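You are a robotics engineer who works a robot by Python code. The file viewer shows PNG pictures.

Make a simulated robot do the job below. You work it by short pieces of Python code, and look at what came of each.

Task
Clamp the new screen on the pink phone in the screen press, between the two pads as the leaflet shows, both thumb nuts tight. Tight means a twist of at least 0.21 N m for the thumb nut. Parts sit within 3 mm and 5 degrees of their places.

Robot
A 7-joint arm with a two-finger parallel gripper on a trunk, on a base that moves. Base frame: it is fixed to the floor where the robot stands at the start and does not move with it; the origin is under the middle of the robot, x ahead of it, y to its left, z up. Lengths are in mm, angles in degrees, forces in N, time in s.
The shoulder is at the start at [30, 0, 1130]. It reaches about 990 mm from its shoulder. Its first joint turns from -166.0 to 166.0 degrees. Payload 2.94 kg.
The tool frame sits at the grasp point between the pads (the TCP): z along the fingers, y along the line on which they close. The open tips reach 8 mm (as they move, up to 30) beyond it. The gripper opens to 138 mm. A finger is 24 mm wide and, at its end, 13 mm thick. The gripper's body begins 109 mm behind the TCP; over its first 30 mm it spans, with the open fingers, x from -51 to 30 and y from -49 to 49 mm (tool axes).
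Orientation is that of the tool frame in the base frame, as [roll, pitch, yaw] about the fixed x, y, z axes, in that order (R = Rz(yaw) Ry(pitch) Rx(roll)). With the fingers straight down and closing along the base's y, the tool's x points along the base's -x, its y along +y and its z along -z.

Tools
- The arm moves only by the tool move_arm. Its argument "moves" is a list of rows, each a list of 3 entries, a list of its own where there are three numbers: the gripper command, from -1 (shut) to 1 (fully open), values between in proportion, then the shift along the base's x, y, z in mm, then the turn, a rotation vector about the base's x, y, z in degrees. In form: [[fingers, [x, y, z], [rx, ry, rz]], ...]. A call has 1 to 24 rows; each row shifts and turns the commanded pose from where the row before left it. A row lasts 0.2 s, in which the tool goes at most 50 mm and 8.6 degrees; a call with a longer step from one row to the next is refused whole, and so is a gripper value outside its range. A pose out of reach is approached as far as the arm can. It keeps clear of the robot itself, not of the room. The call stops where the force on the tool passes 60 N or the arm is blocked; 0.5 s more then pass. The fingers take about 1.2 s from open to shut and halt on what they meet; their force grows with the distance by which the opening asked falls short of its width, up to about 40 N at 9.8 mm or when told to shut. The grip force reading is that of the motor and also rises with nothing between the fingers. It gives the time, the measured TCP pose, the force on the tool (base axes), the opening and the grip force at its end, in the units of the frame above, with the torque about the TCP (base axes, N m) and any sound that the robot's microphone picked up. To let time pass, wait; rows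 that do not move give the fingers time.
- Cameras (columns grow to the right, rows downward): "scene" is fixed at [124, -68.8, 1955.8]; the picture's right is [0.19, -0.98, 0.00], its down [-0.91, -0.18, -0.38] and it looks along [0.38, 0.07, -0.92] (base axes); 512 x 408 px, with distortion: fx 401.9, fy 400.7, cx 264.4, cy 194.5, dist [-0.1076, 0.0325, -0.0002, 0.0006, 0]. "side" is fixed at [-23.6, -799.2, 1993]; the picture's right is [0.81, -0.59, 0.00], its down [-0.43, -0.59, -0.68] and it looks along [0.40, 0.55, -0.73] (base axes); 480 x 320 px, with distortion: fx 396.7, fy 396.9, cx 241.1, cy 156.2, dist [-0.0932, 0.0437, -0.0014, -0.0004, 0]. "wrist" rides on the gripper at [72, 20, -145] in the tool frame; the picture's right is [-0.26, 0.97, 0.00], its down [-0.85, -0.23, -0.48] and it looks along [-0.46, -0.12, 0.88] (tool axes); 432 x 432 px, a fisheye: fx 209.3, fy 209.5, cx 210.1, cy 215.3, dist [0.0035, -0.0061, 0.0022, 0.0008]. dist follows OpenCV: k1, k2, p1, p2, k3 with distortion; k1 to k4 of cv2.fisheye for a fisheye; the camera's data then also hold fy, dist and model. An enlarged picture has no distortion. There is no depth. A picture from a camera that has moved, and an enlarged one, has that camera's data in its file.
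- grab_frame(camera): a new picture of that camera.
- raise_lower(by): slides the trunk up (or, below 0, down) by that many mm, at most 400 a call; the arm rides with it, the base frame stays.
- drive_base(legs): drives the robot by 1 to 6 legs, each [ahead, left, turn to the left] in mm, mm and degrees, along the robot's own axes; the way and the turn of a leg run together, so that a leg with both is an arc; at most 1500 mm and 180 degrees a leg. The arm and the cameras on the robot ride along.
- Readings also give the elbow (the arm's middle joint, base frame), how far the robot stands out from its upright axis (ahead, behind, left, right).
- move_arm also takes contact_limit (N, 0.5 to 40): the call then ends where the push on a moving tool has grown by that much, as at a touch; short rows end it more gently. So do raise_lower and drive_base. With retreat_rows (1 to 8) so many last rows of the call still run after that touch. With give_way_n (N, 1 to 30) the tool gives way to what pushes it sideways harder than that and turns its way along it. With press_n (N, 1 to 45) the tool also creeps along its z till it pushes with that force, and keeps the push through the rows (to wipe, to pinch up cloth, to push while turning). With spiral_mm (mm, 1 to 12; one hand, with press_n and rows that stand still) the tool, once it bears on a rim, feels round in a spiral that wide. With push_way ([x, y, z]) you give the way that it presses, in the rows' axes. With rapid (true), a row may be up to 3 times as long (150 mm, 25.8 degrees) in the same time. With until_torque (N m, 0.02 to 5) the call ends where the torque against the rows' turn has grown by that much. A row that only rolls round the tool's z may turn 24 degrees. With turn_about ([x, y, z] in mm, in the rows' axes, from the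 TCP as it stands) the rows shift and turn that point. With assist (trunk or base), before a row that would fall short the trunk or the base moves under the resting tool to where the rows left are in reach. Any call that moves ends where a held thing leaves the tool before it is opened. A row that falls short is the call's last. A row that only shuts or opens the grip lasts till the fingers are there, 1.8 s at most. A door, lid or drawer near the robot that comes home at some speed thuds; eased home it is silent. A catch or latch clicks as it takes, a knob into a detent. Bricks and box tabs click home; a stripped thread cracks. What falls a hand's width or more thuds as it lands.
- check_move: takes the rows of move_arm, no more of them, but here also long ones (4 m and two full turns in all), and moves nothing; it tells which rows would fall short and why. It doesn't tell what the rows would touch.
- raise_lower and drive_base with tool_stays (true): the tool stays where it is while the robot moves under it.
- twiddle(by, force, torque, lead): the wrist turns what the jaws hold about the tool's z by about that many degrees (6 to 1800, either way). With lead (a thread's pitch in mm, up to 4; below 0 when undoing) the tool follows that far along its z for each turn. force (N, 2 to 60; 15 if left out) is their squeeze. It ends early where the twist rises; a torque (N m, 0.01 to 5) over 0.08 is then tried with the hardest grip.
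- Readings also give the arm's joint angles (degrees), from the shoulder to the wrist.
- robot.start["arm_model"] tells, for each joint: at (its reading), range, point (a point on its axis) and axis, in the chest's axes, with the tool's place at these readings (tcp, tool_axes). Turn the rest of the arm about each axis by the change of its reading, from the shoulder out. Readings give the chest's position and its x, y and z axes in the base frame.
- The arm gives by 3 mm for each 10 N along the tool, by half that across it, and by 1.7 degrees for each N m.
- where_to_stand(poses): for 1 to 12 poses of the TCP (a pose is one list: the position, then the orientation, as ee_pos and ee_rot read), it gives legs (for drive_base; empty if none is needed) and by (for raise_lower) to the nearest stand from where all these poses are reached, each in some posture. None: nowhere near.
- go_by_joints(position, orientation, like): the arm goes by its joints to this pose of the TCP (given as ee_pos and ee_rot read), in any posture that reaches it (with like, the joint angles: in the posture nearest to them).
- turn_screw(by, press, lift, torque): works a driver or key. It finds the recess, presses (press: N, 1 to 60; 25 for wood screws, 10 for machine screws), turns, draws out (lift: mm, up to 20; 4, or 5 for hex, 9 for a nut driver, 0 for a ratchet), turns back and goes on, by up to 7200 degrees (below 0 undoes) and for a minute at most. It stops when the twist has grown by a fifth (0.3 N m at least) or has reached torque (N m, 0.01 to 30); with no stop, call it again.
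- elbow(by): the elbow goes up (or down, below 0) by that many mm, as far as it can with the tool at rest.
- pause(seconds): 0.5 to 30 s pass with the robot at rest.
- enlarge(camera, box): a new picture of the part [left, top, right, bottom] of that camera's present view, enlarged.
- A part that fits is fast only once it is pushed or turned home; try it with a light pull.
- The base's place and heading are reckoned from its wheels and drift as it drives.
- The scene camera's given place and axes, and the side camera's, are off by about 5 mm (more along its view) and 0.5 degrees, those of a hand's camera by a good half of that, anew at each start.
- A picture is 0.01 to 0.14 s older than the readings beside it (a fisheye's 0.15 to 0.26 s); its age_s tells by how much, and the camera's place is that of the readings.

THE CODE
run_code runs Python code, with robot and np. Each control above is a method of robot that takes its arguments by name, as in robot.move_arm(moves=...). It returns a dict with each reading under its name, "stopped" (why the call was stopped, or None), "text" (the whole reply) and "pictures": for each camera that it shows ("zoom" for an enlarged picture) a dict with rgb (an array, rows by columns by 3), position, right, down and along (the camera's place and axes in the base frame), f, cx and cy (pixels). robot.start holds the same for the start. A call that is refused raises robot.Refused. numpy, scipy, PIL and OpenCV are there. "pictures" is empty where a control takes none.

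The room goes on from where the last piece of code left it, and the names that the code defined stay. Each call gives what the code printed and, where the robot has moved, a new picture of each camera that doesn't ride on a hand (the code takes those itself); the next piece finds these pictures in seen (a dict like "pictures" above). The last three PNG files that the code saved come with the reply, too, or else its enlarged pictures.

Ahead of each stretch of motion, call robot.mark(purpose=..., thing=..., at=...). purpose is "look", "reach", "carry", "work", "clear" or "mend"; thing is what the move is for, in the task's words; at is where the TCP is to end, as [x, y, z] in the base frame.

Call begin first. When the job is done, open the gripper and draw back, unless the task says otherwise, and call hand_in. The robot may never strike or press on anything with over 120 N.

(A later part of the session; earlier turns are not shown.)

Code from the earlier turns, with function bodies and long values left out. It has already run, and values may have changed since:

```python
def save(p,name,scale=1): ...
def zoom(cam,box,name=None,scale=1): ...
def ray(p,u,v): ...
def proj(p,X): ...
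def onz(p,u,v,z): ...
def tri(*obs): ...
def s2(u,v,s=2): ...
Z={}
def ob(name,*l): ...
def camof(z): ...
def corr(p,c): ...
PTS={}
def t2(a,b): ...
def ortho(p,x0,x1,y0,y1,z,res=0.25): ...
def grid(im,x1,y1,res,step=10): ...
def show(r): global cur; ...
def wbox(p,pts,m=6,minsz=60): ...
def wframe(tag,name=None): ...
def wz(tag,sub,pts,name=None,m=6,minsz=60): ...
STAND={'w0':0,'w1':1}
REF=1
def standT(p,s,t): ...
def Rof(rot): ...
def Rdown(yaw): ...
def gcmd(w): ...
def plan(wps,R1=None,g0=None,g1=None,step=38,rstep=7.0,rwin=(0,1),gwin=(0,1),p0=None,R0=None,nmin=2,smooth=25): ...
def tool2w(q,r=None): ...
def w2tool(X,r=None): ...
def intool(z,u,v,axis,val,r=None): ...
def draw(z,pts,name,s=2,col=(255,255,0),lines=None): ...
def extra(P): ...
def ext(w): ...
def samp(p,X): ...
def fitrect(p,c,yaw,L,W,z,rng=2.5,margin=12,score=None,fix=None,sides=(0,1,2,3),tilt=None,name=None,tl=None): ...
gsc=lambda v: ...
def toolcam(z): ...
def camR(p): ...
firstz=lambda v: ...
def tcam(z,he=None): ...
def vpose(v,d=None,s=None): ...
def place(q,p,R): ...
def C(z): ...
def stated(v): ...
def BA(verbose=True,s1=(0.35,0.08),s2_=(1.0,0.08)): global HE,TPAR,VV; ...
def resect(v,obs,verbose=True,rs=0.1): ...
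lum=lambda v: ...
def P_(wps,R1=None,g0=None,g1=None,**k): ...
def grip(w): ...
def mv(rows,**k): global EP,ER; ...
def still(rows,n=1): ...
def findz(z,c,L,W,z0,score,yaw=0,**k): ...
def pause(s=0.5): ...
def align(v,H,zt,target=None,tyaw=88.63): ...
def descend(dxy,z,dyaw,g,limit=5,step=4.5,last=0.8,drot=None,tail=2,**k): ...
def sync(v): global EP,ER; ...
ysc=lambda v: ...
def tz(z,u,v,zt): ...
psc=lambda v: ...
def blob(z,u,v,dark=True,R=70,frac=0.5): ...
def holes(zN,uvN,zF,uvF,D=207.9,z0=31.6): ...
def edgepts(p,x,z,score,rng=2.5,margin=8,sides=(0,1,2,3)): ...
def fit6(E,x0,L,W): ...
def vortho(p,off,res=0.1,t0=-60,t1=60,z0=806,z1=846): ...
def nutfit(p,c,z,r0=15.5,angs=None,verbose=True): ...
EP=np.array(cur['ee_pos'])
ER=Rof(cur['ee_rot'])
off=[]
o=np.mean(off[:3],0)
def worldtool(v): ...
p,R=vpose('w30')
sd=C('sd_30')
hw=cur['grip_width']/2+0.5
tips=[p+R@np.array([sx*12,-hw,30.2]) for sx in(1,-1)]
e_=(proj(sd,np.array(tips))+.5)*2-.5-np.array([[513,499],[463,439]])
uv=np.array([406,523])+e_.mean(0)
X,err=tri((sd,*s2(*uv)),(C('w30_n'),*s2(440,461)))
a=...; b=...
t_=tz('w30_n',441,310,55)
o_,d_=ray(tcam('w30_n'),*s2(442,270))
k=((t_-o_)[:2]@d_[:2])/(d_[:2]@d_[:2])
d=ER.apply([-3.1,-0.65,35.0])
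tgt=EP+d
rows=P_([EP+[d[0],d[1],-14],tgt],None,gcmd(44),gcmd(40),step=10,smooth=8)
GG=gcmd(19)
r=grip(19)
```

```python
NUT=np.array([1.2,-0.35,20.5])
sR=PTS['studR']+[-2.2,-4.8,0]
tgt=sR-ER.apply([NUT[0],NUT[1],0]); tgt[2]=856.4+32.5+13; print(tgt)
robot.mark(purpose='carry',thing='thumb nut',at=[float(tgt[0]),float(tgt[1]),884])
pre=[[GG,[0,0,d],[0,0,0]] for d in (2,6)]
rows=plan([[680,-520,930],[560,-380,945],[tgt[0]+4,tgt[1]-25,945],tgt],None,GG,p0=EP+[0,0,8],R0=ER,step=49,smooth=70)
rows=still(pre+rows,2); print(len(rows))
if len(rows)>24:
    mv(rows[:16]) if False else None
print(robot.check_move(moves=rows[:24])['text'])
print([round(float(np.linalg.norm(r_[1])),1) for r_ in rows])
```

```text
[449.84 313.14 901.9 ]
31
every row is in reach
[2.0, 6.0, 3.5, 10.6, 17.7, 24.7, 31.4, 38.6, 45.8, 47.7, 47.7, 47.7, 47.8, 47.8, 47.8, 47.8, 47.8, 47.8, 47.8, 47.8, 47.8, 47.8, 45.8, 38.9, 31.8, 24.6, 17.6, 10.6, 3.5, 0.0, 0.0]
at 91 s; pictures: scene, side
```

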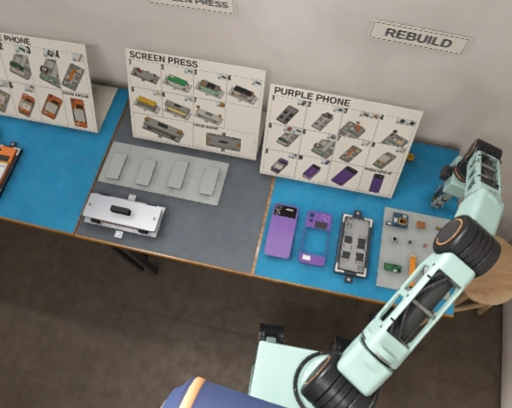

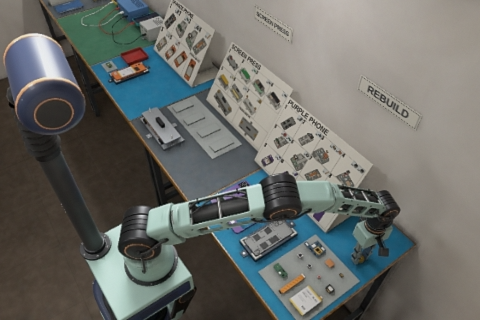

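```python
def prof(wps,speeds_in,speeds_out,vmax,g,R1=None,rwin=(0.1,0.9),smooth=50,g1=None):
    """rows along a rounded polyline with given start and end steps"""
    fine=plan(wps,None,0,p0=EP,R0=ER,step=1e9,nmin=59,smooth=smooth)
    pts=EP+np.r_[[[0,0,0]],np.cumsum([r_[1] for r_ in fine],0)]
    s=np.r_[0,np.cumsum(np.linalg.norm(np.diff(pts,axis=0),axis=1)+1e-9)];L=s[-1]
    mid=L-sum(speeds_in)-sum(speeds_out); n=int(np.ceil(mid/vmax))
    u=np.r_[0,np.cumsum(list(speeds_in)+[mid/n]*n+list(speeds_out))]
    Q=np.stack([np.interp(u,s,pts[:,k]) for k in range(3)],1); t=np.linspace(0,1,len(u))
    rv=np.degrees((R1*ER.inv()).as_rotvec()) if R1 is not None else np.zeros(3)
    fr=np.clip((t-rwin[0])/(rwin[1]-rwin[0]),0,1); g1=g if g1 is None else g1
    return [[float(g+(g1-g)*fr[i+1]),[float(v) for v in Q[i+1]-Q[i]],[float(v) for v in rv*(fr[i+1]-fr[i])]] for i in range(len(u)-1)]
hov=np.array([tgt[0],tgt[1]-14,922])
rows=prof([[680,-520,890],[615,-380,925],hov],[3,10,22,36],[34,16,5],49.5,GG,smooth=60); print(len(rows))
assert len(rows)<=24
r=mv(rows); print(r['joint angles'])
pause()
STAND['w32']=2; wframe('w32','a.png'); wz('w32','n',[tool2w([0,0,20]),sR],'b.png',minsz=72)
wz('w32','p',[PTS[n]+[-2.2,-4.8,0] for n in['cFR','cNR','studR','bolt','boltN','studL']],'c.png')
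x=nutfit(tcam('w32_n'),NUT,20.5,r0=13.7)
```

```text
23
t 95.8 pos [449.0, 299.6, 921.9] rot [179.9, 0.0, -102.9] F [-0.5, -0.3, -0.1] T [-0.04, -0.02, 0.0] w 27.2 gf 24.5 stopped None
   est [449.84 299.14 922.  ] [ 180.    0. -103.]
[-45.6, 53.4, 19.9, 65.6, -17.6, 63.9, -11.1]
t 96.3 pos [449.1, 299.3, 922.0] rot [179.9, 0.0, -102.9] F [-0.3, 0.2, -0.2] T [0.01, -0.02, -0.02] w 27.2 gf 24.4 stopped None
nut [ 1.08 -0.24 13.14  0.26] inliers 155 180
at 96 s; pictures: scene, side, a.png, b.png, c.png
```

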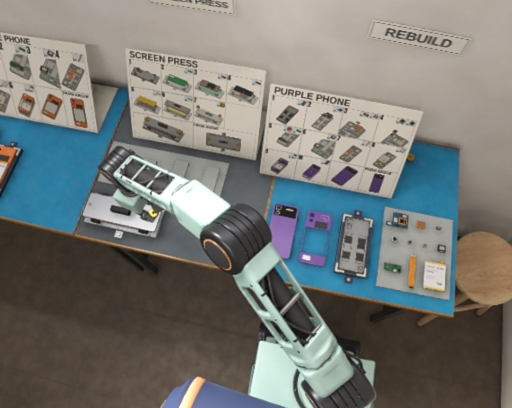

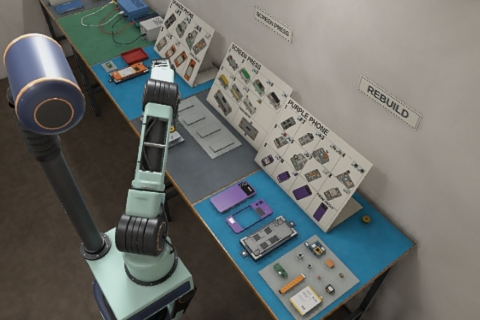

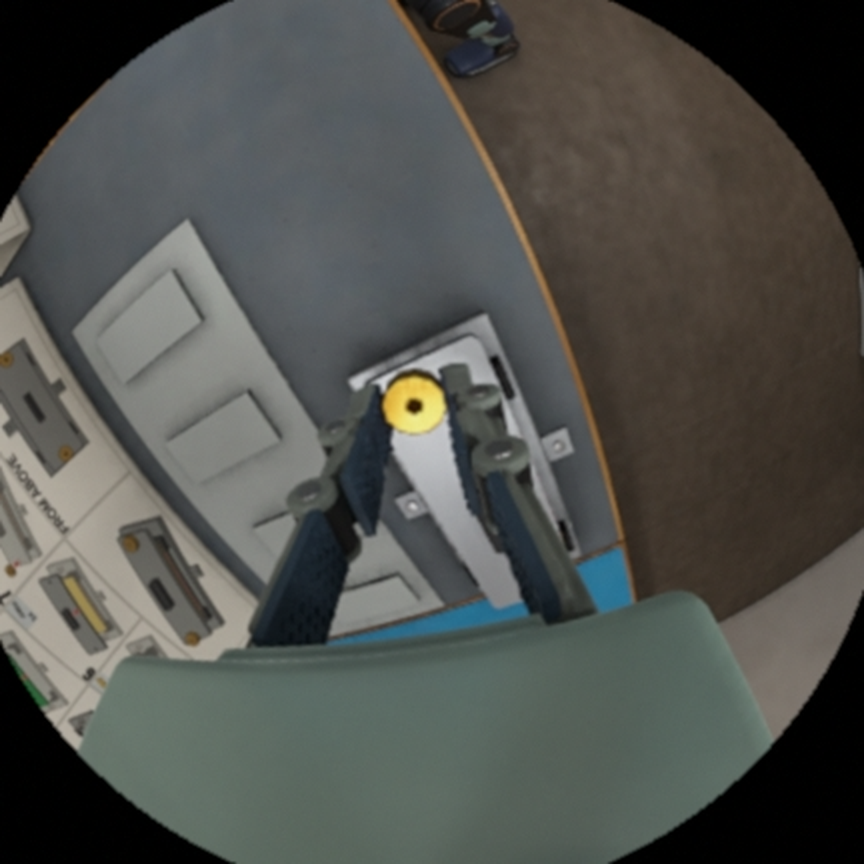

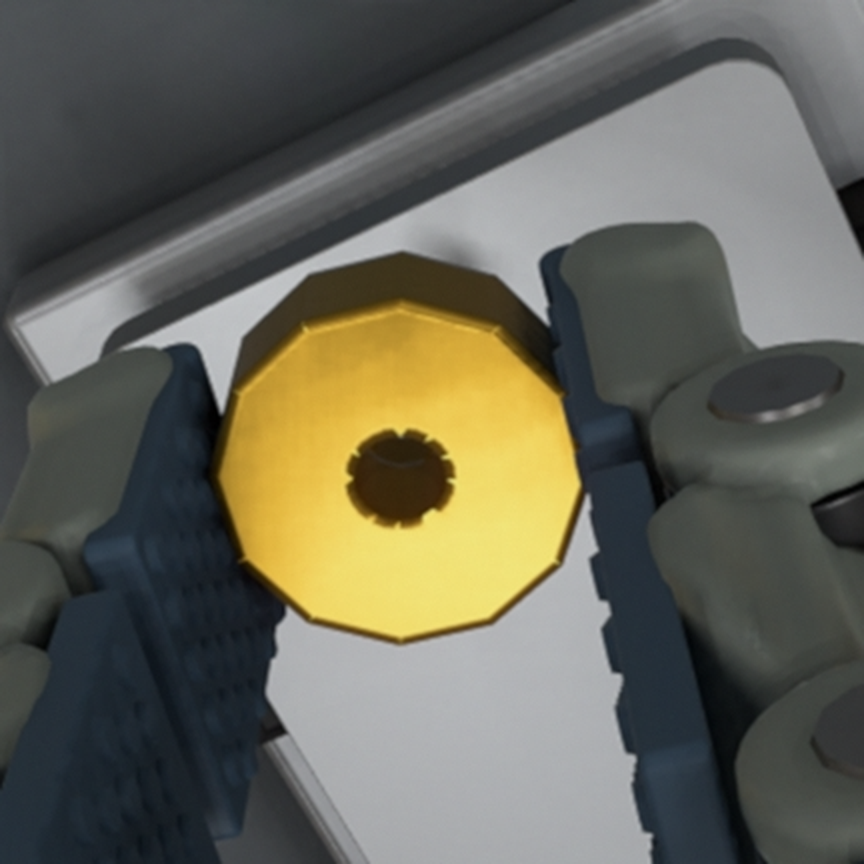

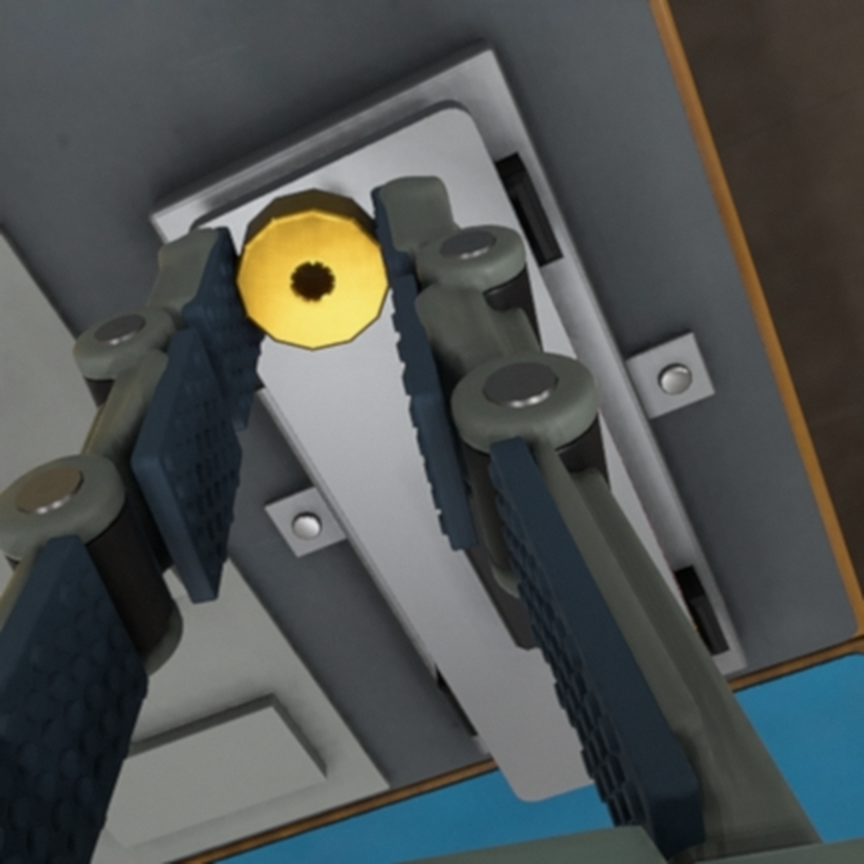

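```python
STAND['w32']=REF
wz('w32','r',[PTS['rackNR'],PTS['rackFR']],'a.png',m=12)
resect('w32',[('w32_p','cFR',149,218),('w32_p','cNR',493,51),('w32_p','boltN',675,379),('w32_p','bolt',307,526),('w32_p','cNL',747,667),('w32_p','rackNL',391,787),('w32_all','rackNR',188,219),('w32_all','rackFR',73,332)],rs=0.25)
p,R=vpose('w32'); print('stud in tool',R.T@(PTS['studR']-p),'tilt',np.degrees(R[:2,2]))
draw('w32_n',[PTS['studR'],PTS['studR']-[0,0,17.5],PTS['cFR']],'b.png')
Z['sc_32']=zoom('scene',[112,185,187,245],'c.png',2)
```

```text
w32 offset [ 1.63  5.35 -0.12  0.09 -0.01 -0.16] pose [450.73 304.65 921.88] stated [ 1.63  0.24  0.28  0.01 -0.   -0.09] res [ 0.9 -0.4 -1.4 -0.   0.5  0.4  0.3  0.1  0.  -0.1 -0.7 -0.  -0.1 -0.1 -0.3  0.3]
stud in tool [-11.93   1.25  65.51] tilt [-0.08  0.12]
at 96 s; pictures: a.png, b.png, c.png
```

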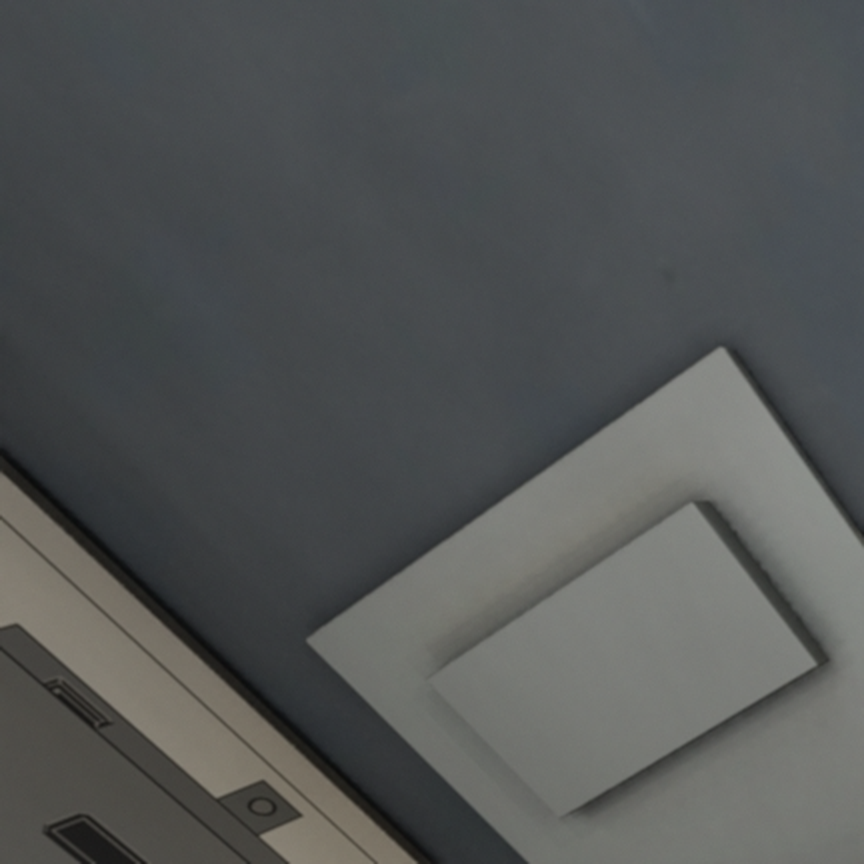

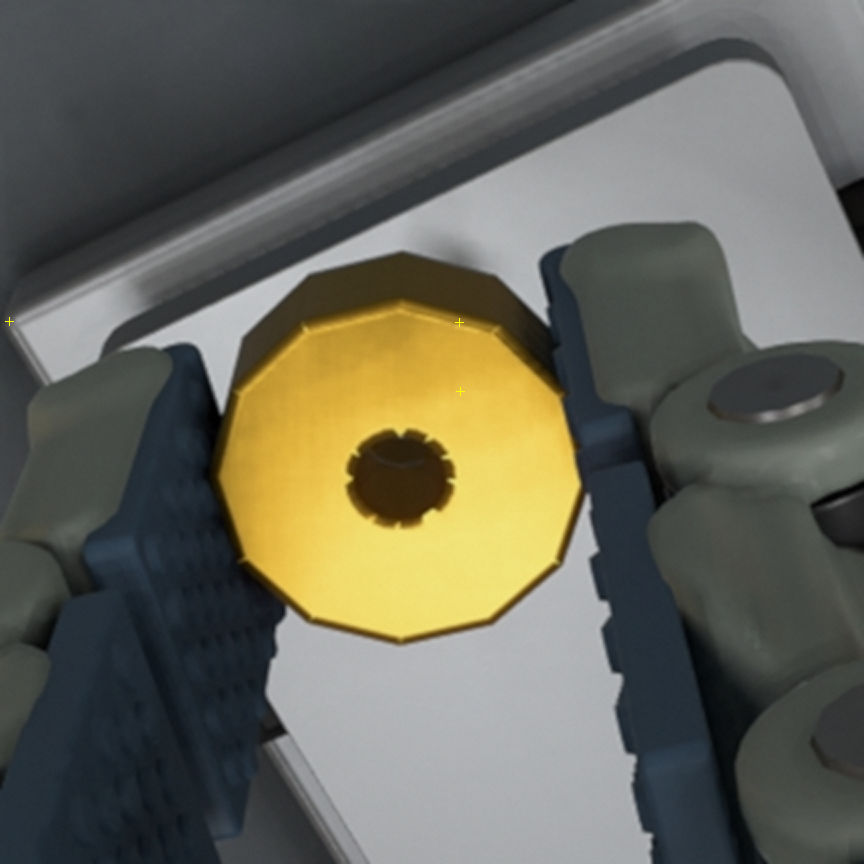

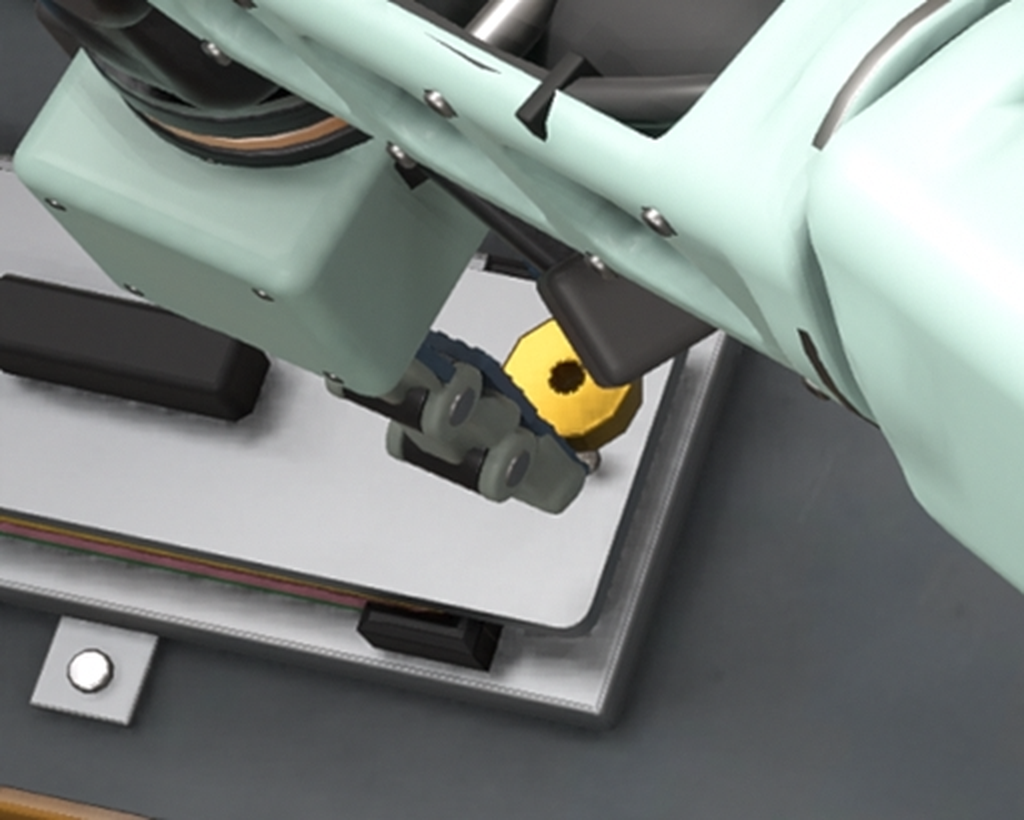

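```python
X,err=tri((C('sc_32'),*s2(567,376)),(C('w32_n'),*s2(401,478))); print(X,err,R.T@(X-p))
for zt in(19,20.5,22): print(tz('w32_n',401,478,zt), onz(C('sc_32'),*s2(567,376),p[2]-zt), p+R@tz('w32_n',401,478,zt))
sync('w32')
NUT=np.array([1.15,-0.3,20.5])
tgt=PTS['studR']-ER.apply([NUT[0],NUT[1],32.5]); print(tgt)
robot.mark(purpose='carry',thing='thumb nut',at=[449.9,312.8,885])
rows=P_([[tgt[0],tgt[1],tgt[2]+16],[tgt[0],tgt[1],tgt[2]+4]],None,GG,step=10,smooth=10)
r=mv(still(rows,2))
wframe('w33'); wz('w33','p',[PTS[n]+[-2.2,-4.8,0] for n in['cFR','cNR','studR','bolt','boltN','studL']],'c.png'); wz('w33','n',[tool2w([0,0,20])],'b.png',minsz=72)
```

```text
[450.87 303.99 901.01] [0.2158097089330079, 0.21580970893289678] [ 0.64 -0.32 20.87]
[ 1.69  0.04 19.  ] [450.46 303.52 902.88] [450.28 303.05 902.88]
[ 1.02 -0.17 20.5 ] [450.91 304.05 901.38] [450.63 303.66 901.38]
[ 0.35 -0.38 22.  ] [451.36 304.57 899.88] [450.99 304.27 899.88]
[452.12 317.81 888.9 ]
t 97.8 pos [451.2, 312.4, 892.9] rot [-179.7, 0.1, -103.0] F [-0.3, -0.2, 0.7] T [0.04, 0.0, 0.02] w 27.2 gf 24.1 stopped None
   est [452.12 317.81 892.9 ] [ 179.89    0.1  -103.06]
at 98 s; pictures: scene, side, c.png, b.png
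```

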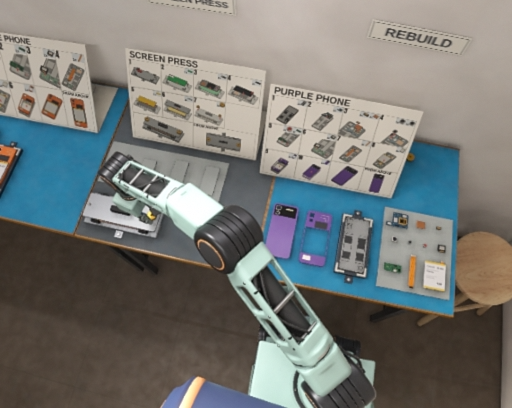

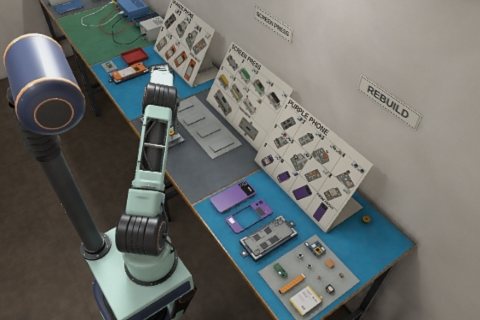

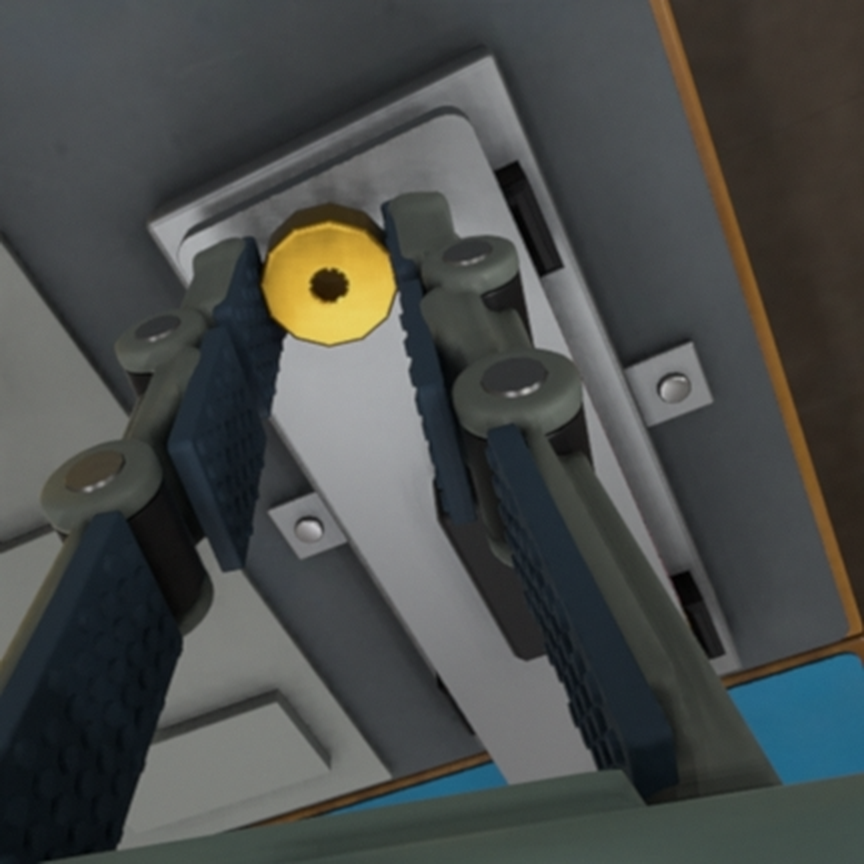

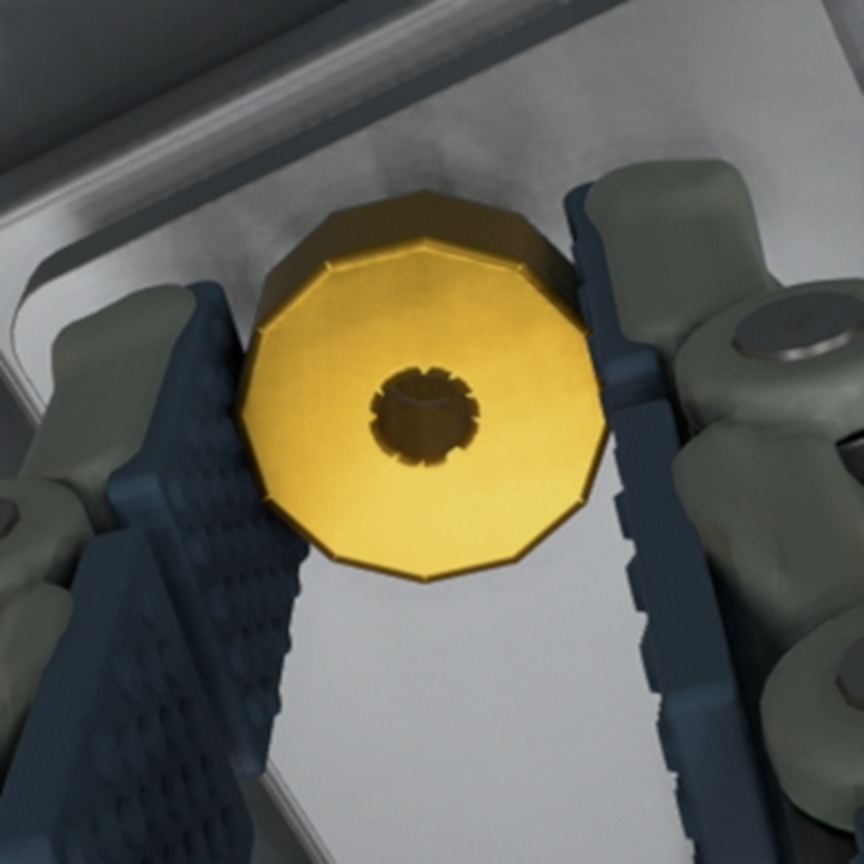

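```python
resect('w33',[('w33_p','cFR',147,226),('w33_p','cNR',494,55),('w33_p','boltN',674,388),('w33_p','bolt',309,529),('w33_p','cNL',741,669),('w33_p','rackNL',393,777)],rs=0.15)
sync('w33'); q=ER.inv().apply(PTS['studR']-EP); print('stud in tool',q)
d=ER.apply([q[0]-1.0,q[1]+0.25,0]); print(d); assert np.linalg.norm(d)<2
rows=[[GG,[float(d[0]),float(d[1]),-1.5],[0,0,0]]]+[[GG,[0,0,-1.3],[0,0,0]]]*11
r=mv(still(rows,2),contact_limit=4); print(r['text'])
wframe('w34'); wz('w34','n',[tool2w([0,0,20])],'b.png',minsz=72); wz('w34','p',[PTS[n]+[-2.2,-4.8,0] for n in['cFR','cNR','studR','bolt','boltN','studL']],'c.png')
```

```text
w33 offset [ 1.1   5.35 -0.81  0.08  0.01  0.  ] pose [452.3  317.75 892.09] stated [ 0.41  0.22 -0.07 -0.01 -0.03  0.03] res [ 0.4 -0.7 -1.3  0.2  0.8  0.3  0.3  0.4  0.2 -0.5 -0.9  0.1]
stud in tool [ 1.19  0.12 35.69]
[-0.4 -0.1 -0. ]
t 100.8 pos [450.2, 313.5, 876.6] rot [-179.7, 0.1, -103.0] F [0.4, -0.5, -1.0] T [0.01, 0.0, -0.01] w 26.0 gf 21.0 stopped None
   est [451.9  317.65 876.29] [-179.73    0.18 -103.  ]
time_s: 100.8
ee_pos: [450.2, 313.5, 876.6]
ee_rot: [-179.7, 0.1, -103.0]
wrist_force: [0.4, -0.5, -1.0]
mean force: [0.3, -0.36, -0.49]
wrist_torque: [0.01, 0.0, -0.01]
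grip_width: 26.0
grip_force: 21.0
joint angles: [-47.3, 58.6, 18.8, 62.9, -18.6, 61.0, -10.3]
elbow: [313.1, 20.2, 1291.0]
joints allow a turn about the tool's z of: [210.0, -180.0]
trunk travel left (down, up): [-350.0, 104.0]
robot x, y, heading: [70.6, -224.4, 0.1]
stands out: [434.0, 283.0, 590.0, 283.0]
chest position: [70.7, -225.5, 1129.3]
chest axes: [[1.0, 0.0036, -0.0001], [-0.0036, 1.0, 0.0], [0.0001, 0.0, 1.0]]
at 101 s; pictures: scene, side, b.png, c.png
```

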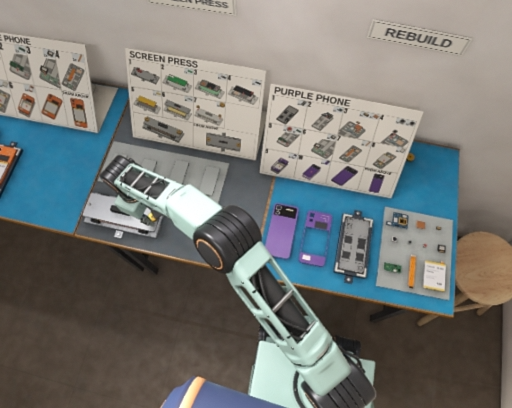

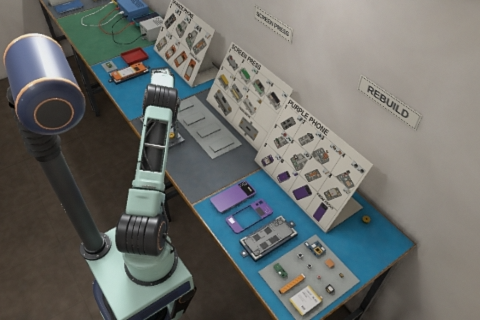

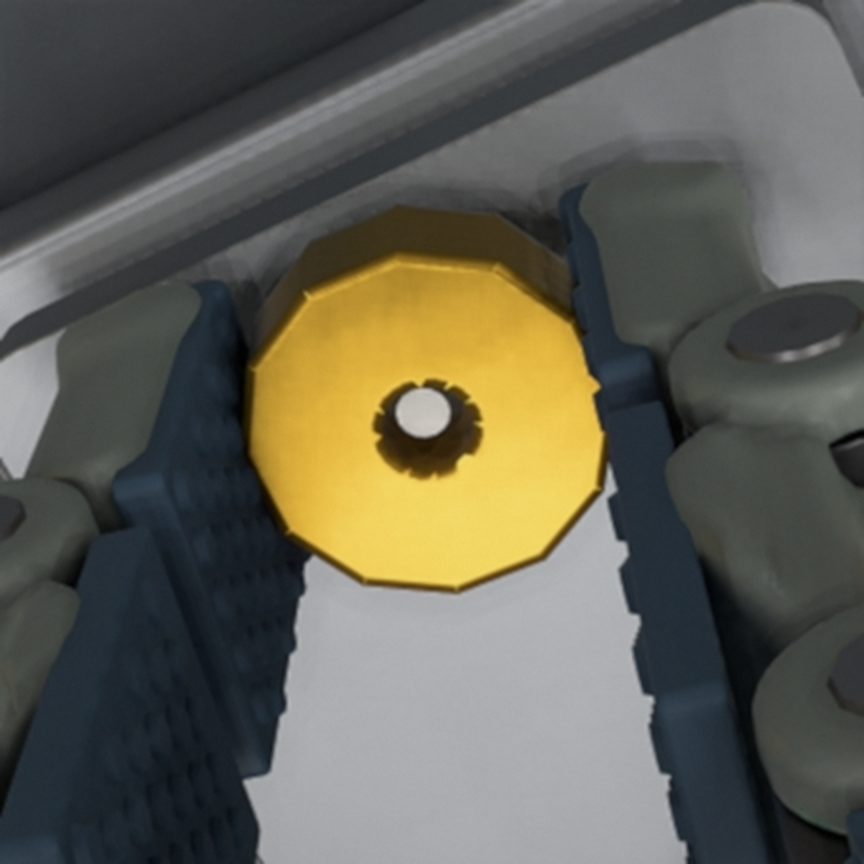

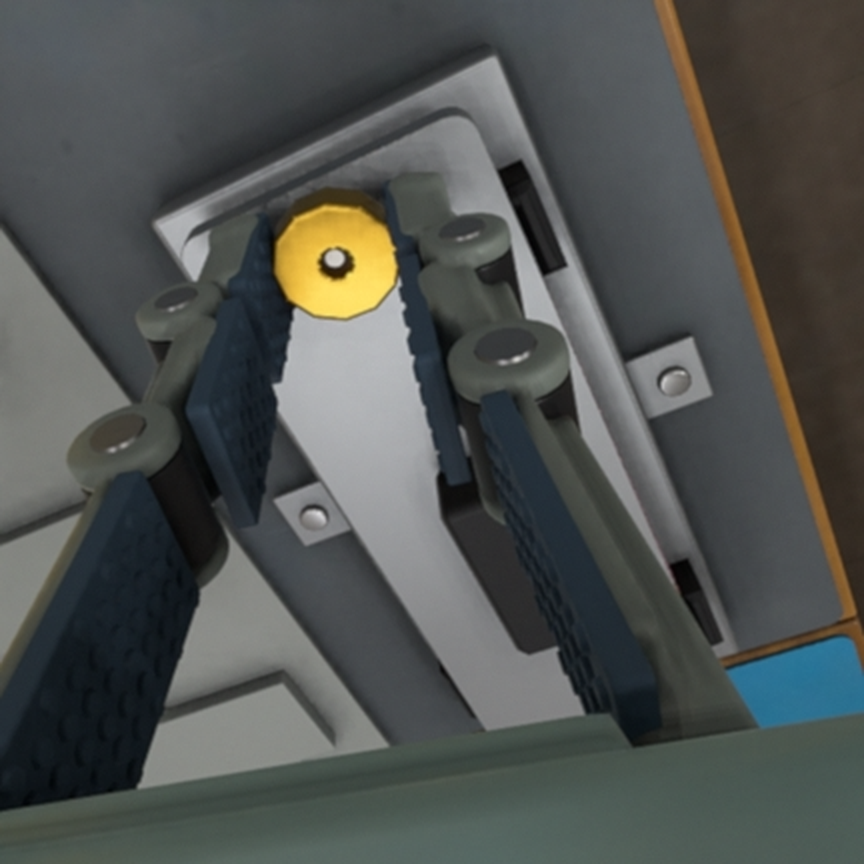

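```python
resect('w34',[('w34_p','cFR',152,223),('w34_p','cNR',497,53),('w34_p','boltN',675,381),('w34_p','bolt',314,517),('w34_p','cNL',739,651),('w34_n','studR',423,412)],rs=0.15)
sync('w34'); q=ER.inv().apply(PTS['studR']-EP); print('stud in tool',q)
def nutz(v,z,stud,guess):
    p,R=vpose(v); q=R.T@(PTS[stud]-p); zt=guess
    for i in range(3):
        x=nutfit(tcam(z),q[:2] if i==0 else q[:2],zt,r0=13.4,verbose=False)
        cam=tcam(z)['position']; k=((q[:2]-cam[:2])@(x[:2]-cam[:2]))/((x[:2]-cam[:2])@(x[:2]-cam[:2])); zt=cam[2]+(zt-cam[2])*k
    print('nut top in tool',round(zt,2),'world z',round(p[2]-zt,2),'fit',x,'stud',q); return p[2]-zt,x
nutz('w34','w34_n','studR',19)
```

```text
w34 offset [ 2.01  4.87 -0.27  0.18 -0.06 -0.06] pose [452.21 318.37 876.33] stated [ 2.01 -1.23  1.16 -0.04  0.03  0.08] res [-0.1 -0.5 -1.   0.5  0.6  0.1  0.1  0.4 -0.3  0.1  0.1 -0.1]
stud in tool [ 1.76 -0.17 19.93]
nut top in tool 17.13 world z 859.19 fit [ 1.67  0.14 12.82 -9.  ] stud [ 1.76 -0.17 19.93]
at 101 s; pictures: none, as the robot has not moved
```

```python
rows=[[GG,[0,0,-0.8],[0,0,0]]]*6
r=mv(still(rows,3),contact_limit=4); print(r.get('mean force'))
wframe('w35'); wz('w35','n',[tool2w([0,0,20])],'b.png',minsz=72); wz('w35','p',[PTS[n]+[-2.2,-4.8,0] for n in['cFR','cNR','studR','bolt','boltN','studL']],'c.png')
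Z['sc_35']=zoom('scene',[112,185,187,245],'a.png',2)
```

```text
t 102.5 pos [451.5, 311.5, 876.0] rot [-179.7, 0.1, -102.9] F [0.6, 0.4, 0.1] T [0.01, -0.03, 0.02] w 26.0 gf 21.0 stopped stopped in row 6: the force on the tool changed by as much as was asked; the commanded pose now lies on the row's line, as far along as the tool got
   est [451.5 311.5 876. ] [-179.7    0.1 -102.9]
None
at 102 s; pictures: scene, side, b.png, c.png, a.png
```

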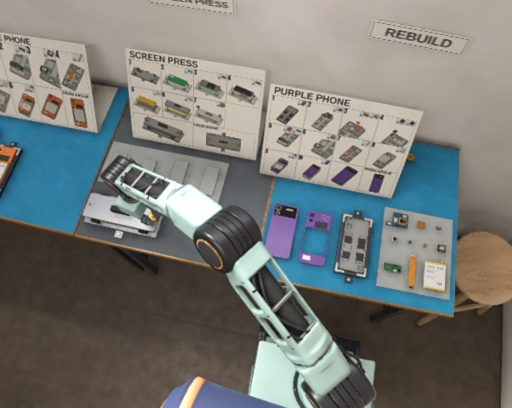

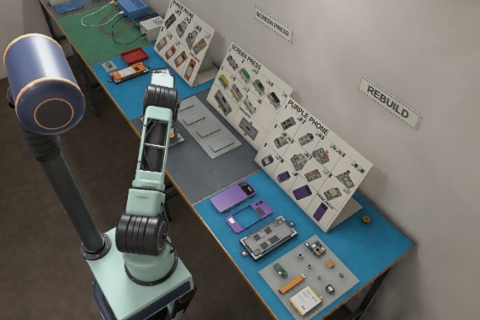

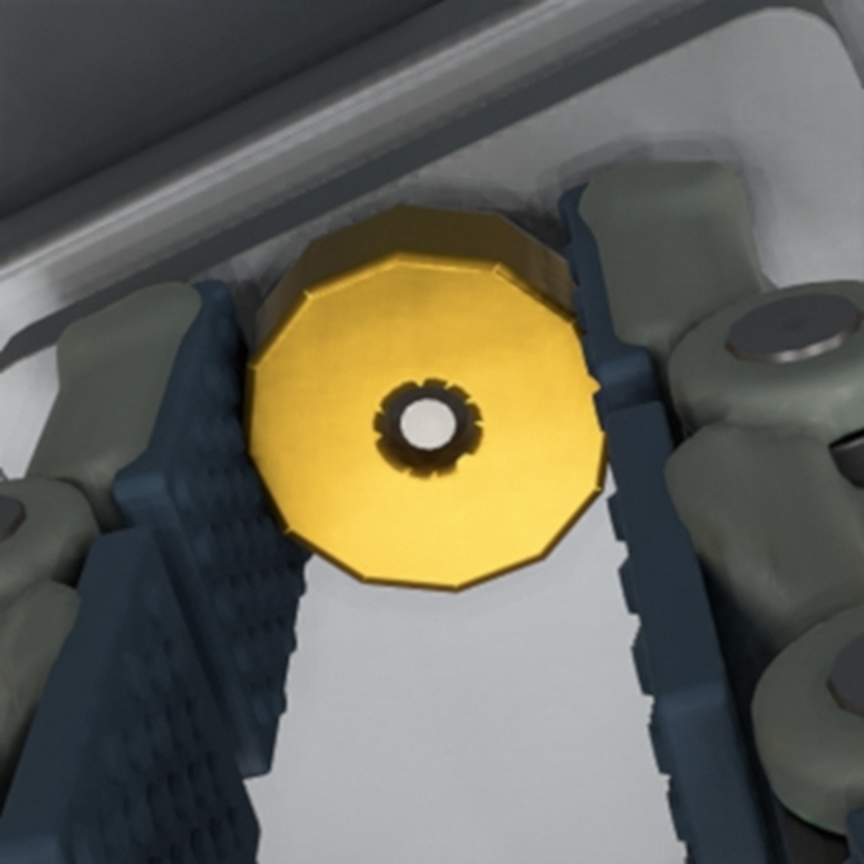

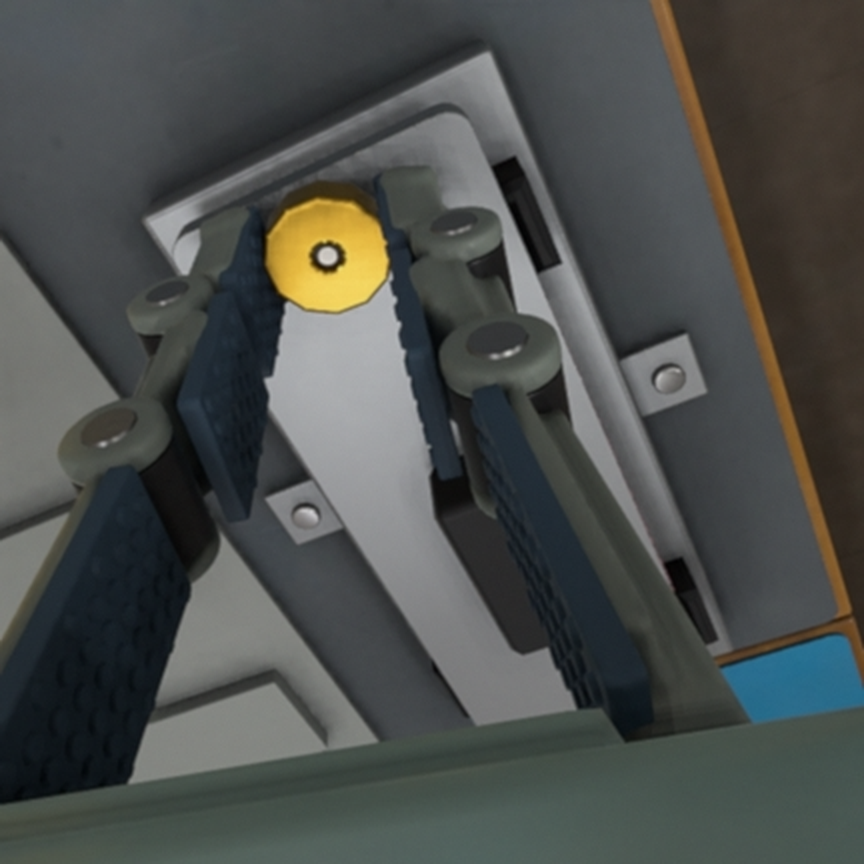

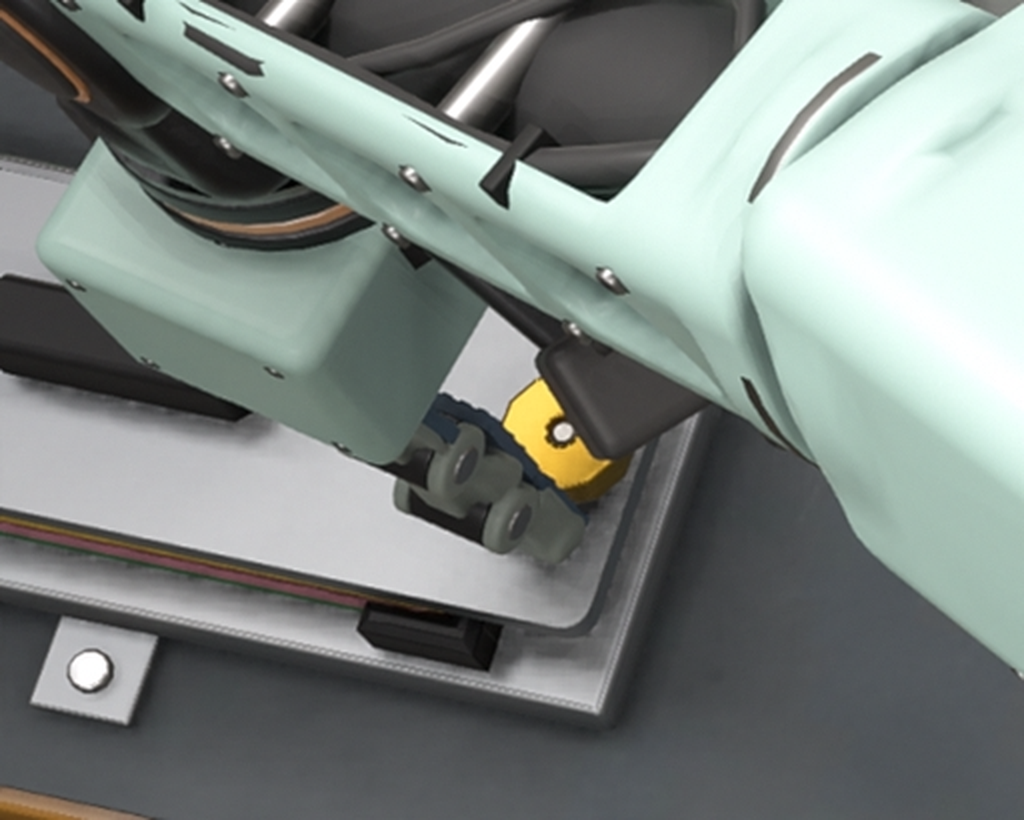

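```python
resect('w35',[('w35_p','cFR',143,219),('w35_p','cNR',490,50),('w35_p','boltN',669,379),('w35_p','bolt',306,516),('w35_p','cNL',735,649),('w35_n','studR',428,423)],rs=0.15)
sync('w35'); nutz('w35','w35_n','studR',19)
print(tz('w35_n',428,423,EP[2]-856.4))
```

```text
w35 offset [ 0.92  6.43 -0.9   0.12 -0.02 -0.17] pose [452.42 317.93 875.1 ] stated [ 0.71  1.52 -0.03 -0.1   0.07 -0.02] res [ 0.1 -0.1 -0.6  0.   0.8 -0.1  0.2  0.1 -1.   0.5  0.1 -0.1]
nut top in tool 17.98 world z 857.12 fit [ 1.36  0.08 12.89 -8.8 ] stud [ 1.35  0.11 18.7 ]
[ 1.34  0.1  18.7 ]
at 102 s; pictures: none, as the robot has not moved
```

```python
robot.mark(purpose='work',thing='thumb nut',at=[450.3,311.5,872])
d=ER.apply([1.35,0.1,-2.5])
mv([[gcmd(34),[0,0,0],[0,0,0]],[gcmd(34),[float(v) for v in d],[0,0,0]]])
r=show(robot.twiddle(by=360,lead=1.0,force=15)); print(r['text'])
wframe('w36'); wz('w36','n',[tool2w([0,0,20])],'b.png',minsz=72); wz('w36','p',[PTS[n]+[-2.2,-4.8,0] for n in['cFR','cNR','studR','bolt','boltN','studL']],'c.png')
```

```text
t 103.4 pos [450.7, 312.2, 877.3] rot [-179.7, 0.1, -102.9] F [-0.9, 0.0, -0.3] T [0.03, 0.01, -0.03] w 33.2 gf 0.1 stopped None
   est [452.   316.63 877.59] [-179.71    0.22 -103.07]
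t 120.8 pos [451.0, 313.2, 877.4] rot [-179.7, -0.1, 76.9] F [-0.3, 0.6, 0.1] T [-0.01, 0.0, 0.05] w 38.9 gf 0.3 stopped None
time_s: 120.8
ee_pos: [451.0, 313.2, 877.4]
ee_rot: [-179.7, -0.1, 76.9]
wrist_force: [-0.3, 0.6, 0.1]
mean force: [-0.17, 0.12, 0.06]
wrist_torque: [-0.01, 0.0, 0.05]
grip_width: 38.9
grip_force: 0.3
joint angles: [-66.2, 58.8, -18.9, 62.7, 18.6, 61.2, 150.2]
elbow: [241.3, 69.5, 1289.2]
trunk travel left (down, up): [-350.0, 104.0]
robot x, y, heading: [70.6, -224.4, 0.1]
stands out: [440.0, 283.0, 626.0, 283.0]
chest position: [71.1, -224.4, 1130.4]
chest axes: [[1.0, 0.0036, 0.0], [-0.0036, 1.0, 0.0], [0.0, 0.0, 1.0]]
fingers rolled: 360.0
strokes: 3
at 121 s; pictures: scene, side, b.png, c.png
```

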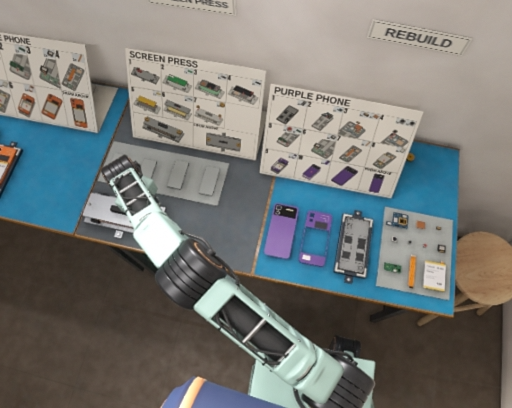

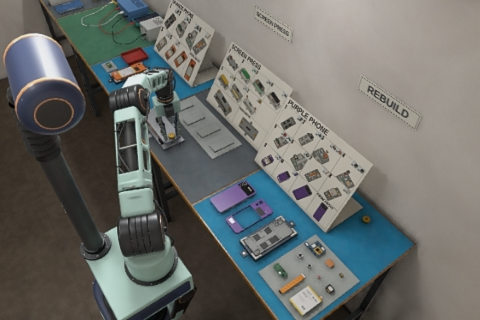

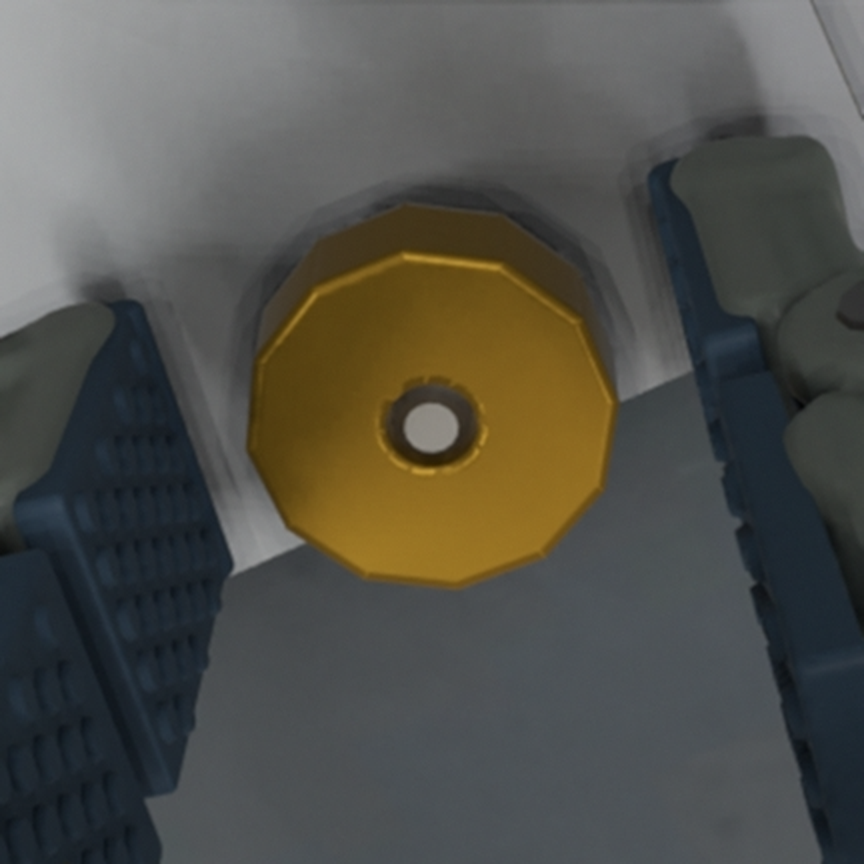

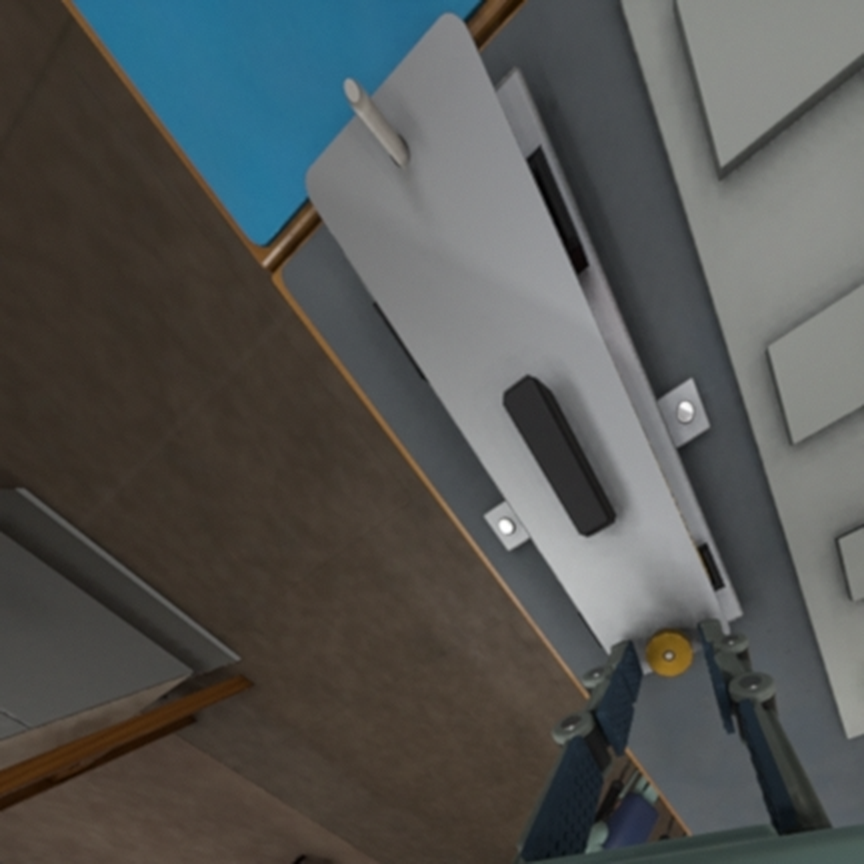

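```python
def tipoff(z,uv):
    b=blob(z,*uv,dark=False,R=60,frac=0.6); return b[:2]
def protr(z,uv,zt):
    """height of the stud tip over the nut top, from parallax"""
    u,v=tipoff(z,uv); cam=tcam(z)['position']; t=tz(z,u,v,zt)
    x=nutfit(tcam(z),t,zt,r0=13.3,verbose=False); w=(cam[:2]-t[:2]); L=np.linalg.norm(w); w/=L
    h=((x[:2]-t[:2])@w)*(zt-cam[2])/L
    print('tip',t,'nut',x,'tip over nut top %.2f'%h,'sideways %.2f'%np.cross(w,x[:2]-t[:2])); return h,t,x
protr('w35_n',(428,423),18.7); protr('w36_n',(432,428),20.5)
Z['sd_36']=zoom('side',[150,115,198,147],'a.png',2)
resect('w36',[('w36_p','studL',352,91),('w36_p','cFL',516,68),('w36_p','boltN',507,526),('w36_p','bolt',685,412),('w36_p','cFR',743,614),('w36_n','studR',432,428)],rs=0.15)
p,R=vpose('w36'); print(R.T@(PTS['studR']-p))
print('left hole',tri((C('w36_p'),*s2(401,155)),(C('w28_p'),*s2(559,763))))
```

```text
tip [ 1.29  0.04 18.7 ] nut [ 1.03 -0.02 12.95 -8.81] tip over nut top -0.56 sideways 0.01
tip [ 0.14 -0.02 20.5 ] nut [ 0.2   0.04 13.35 -7.97] tip over nut top 0.15 sideways 0.04
w36 offset [ 1.08  3.23 -0.85 -0.02 -0.   -0.17] pose [452.08 316.43 876.55] stated [ 0.93 -0.78 -0.41  0.04 -0.07  0.03] res [-0.1 -0.   0.4 -0.1 -0.2  0.4  0.2  0.2  0.   0.6 -0.1 -0.1]
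[ 0.23  0.07 20.16]
left hole (array([457.44, 521.2 , 842.34]), [0.5813795187961678, 0.5813795187962324])
at 121 s; pictures: a.png
```

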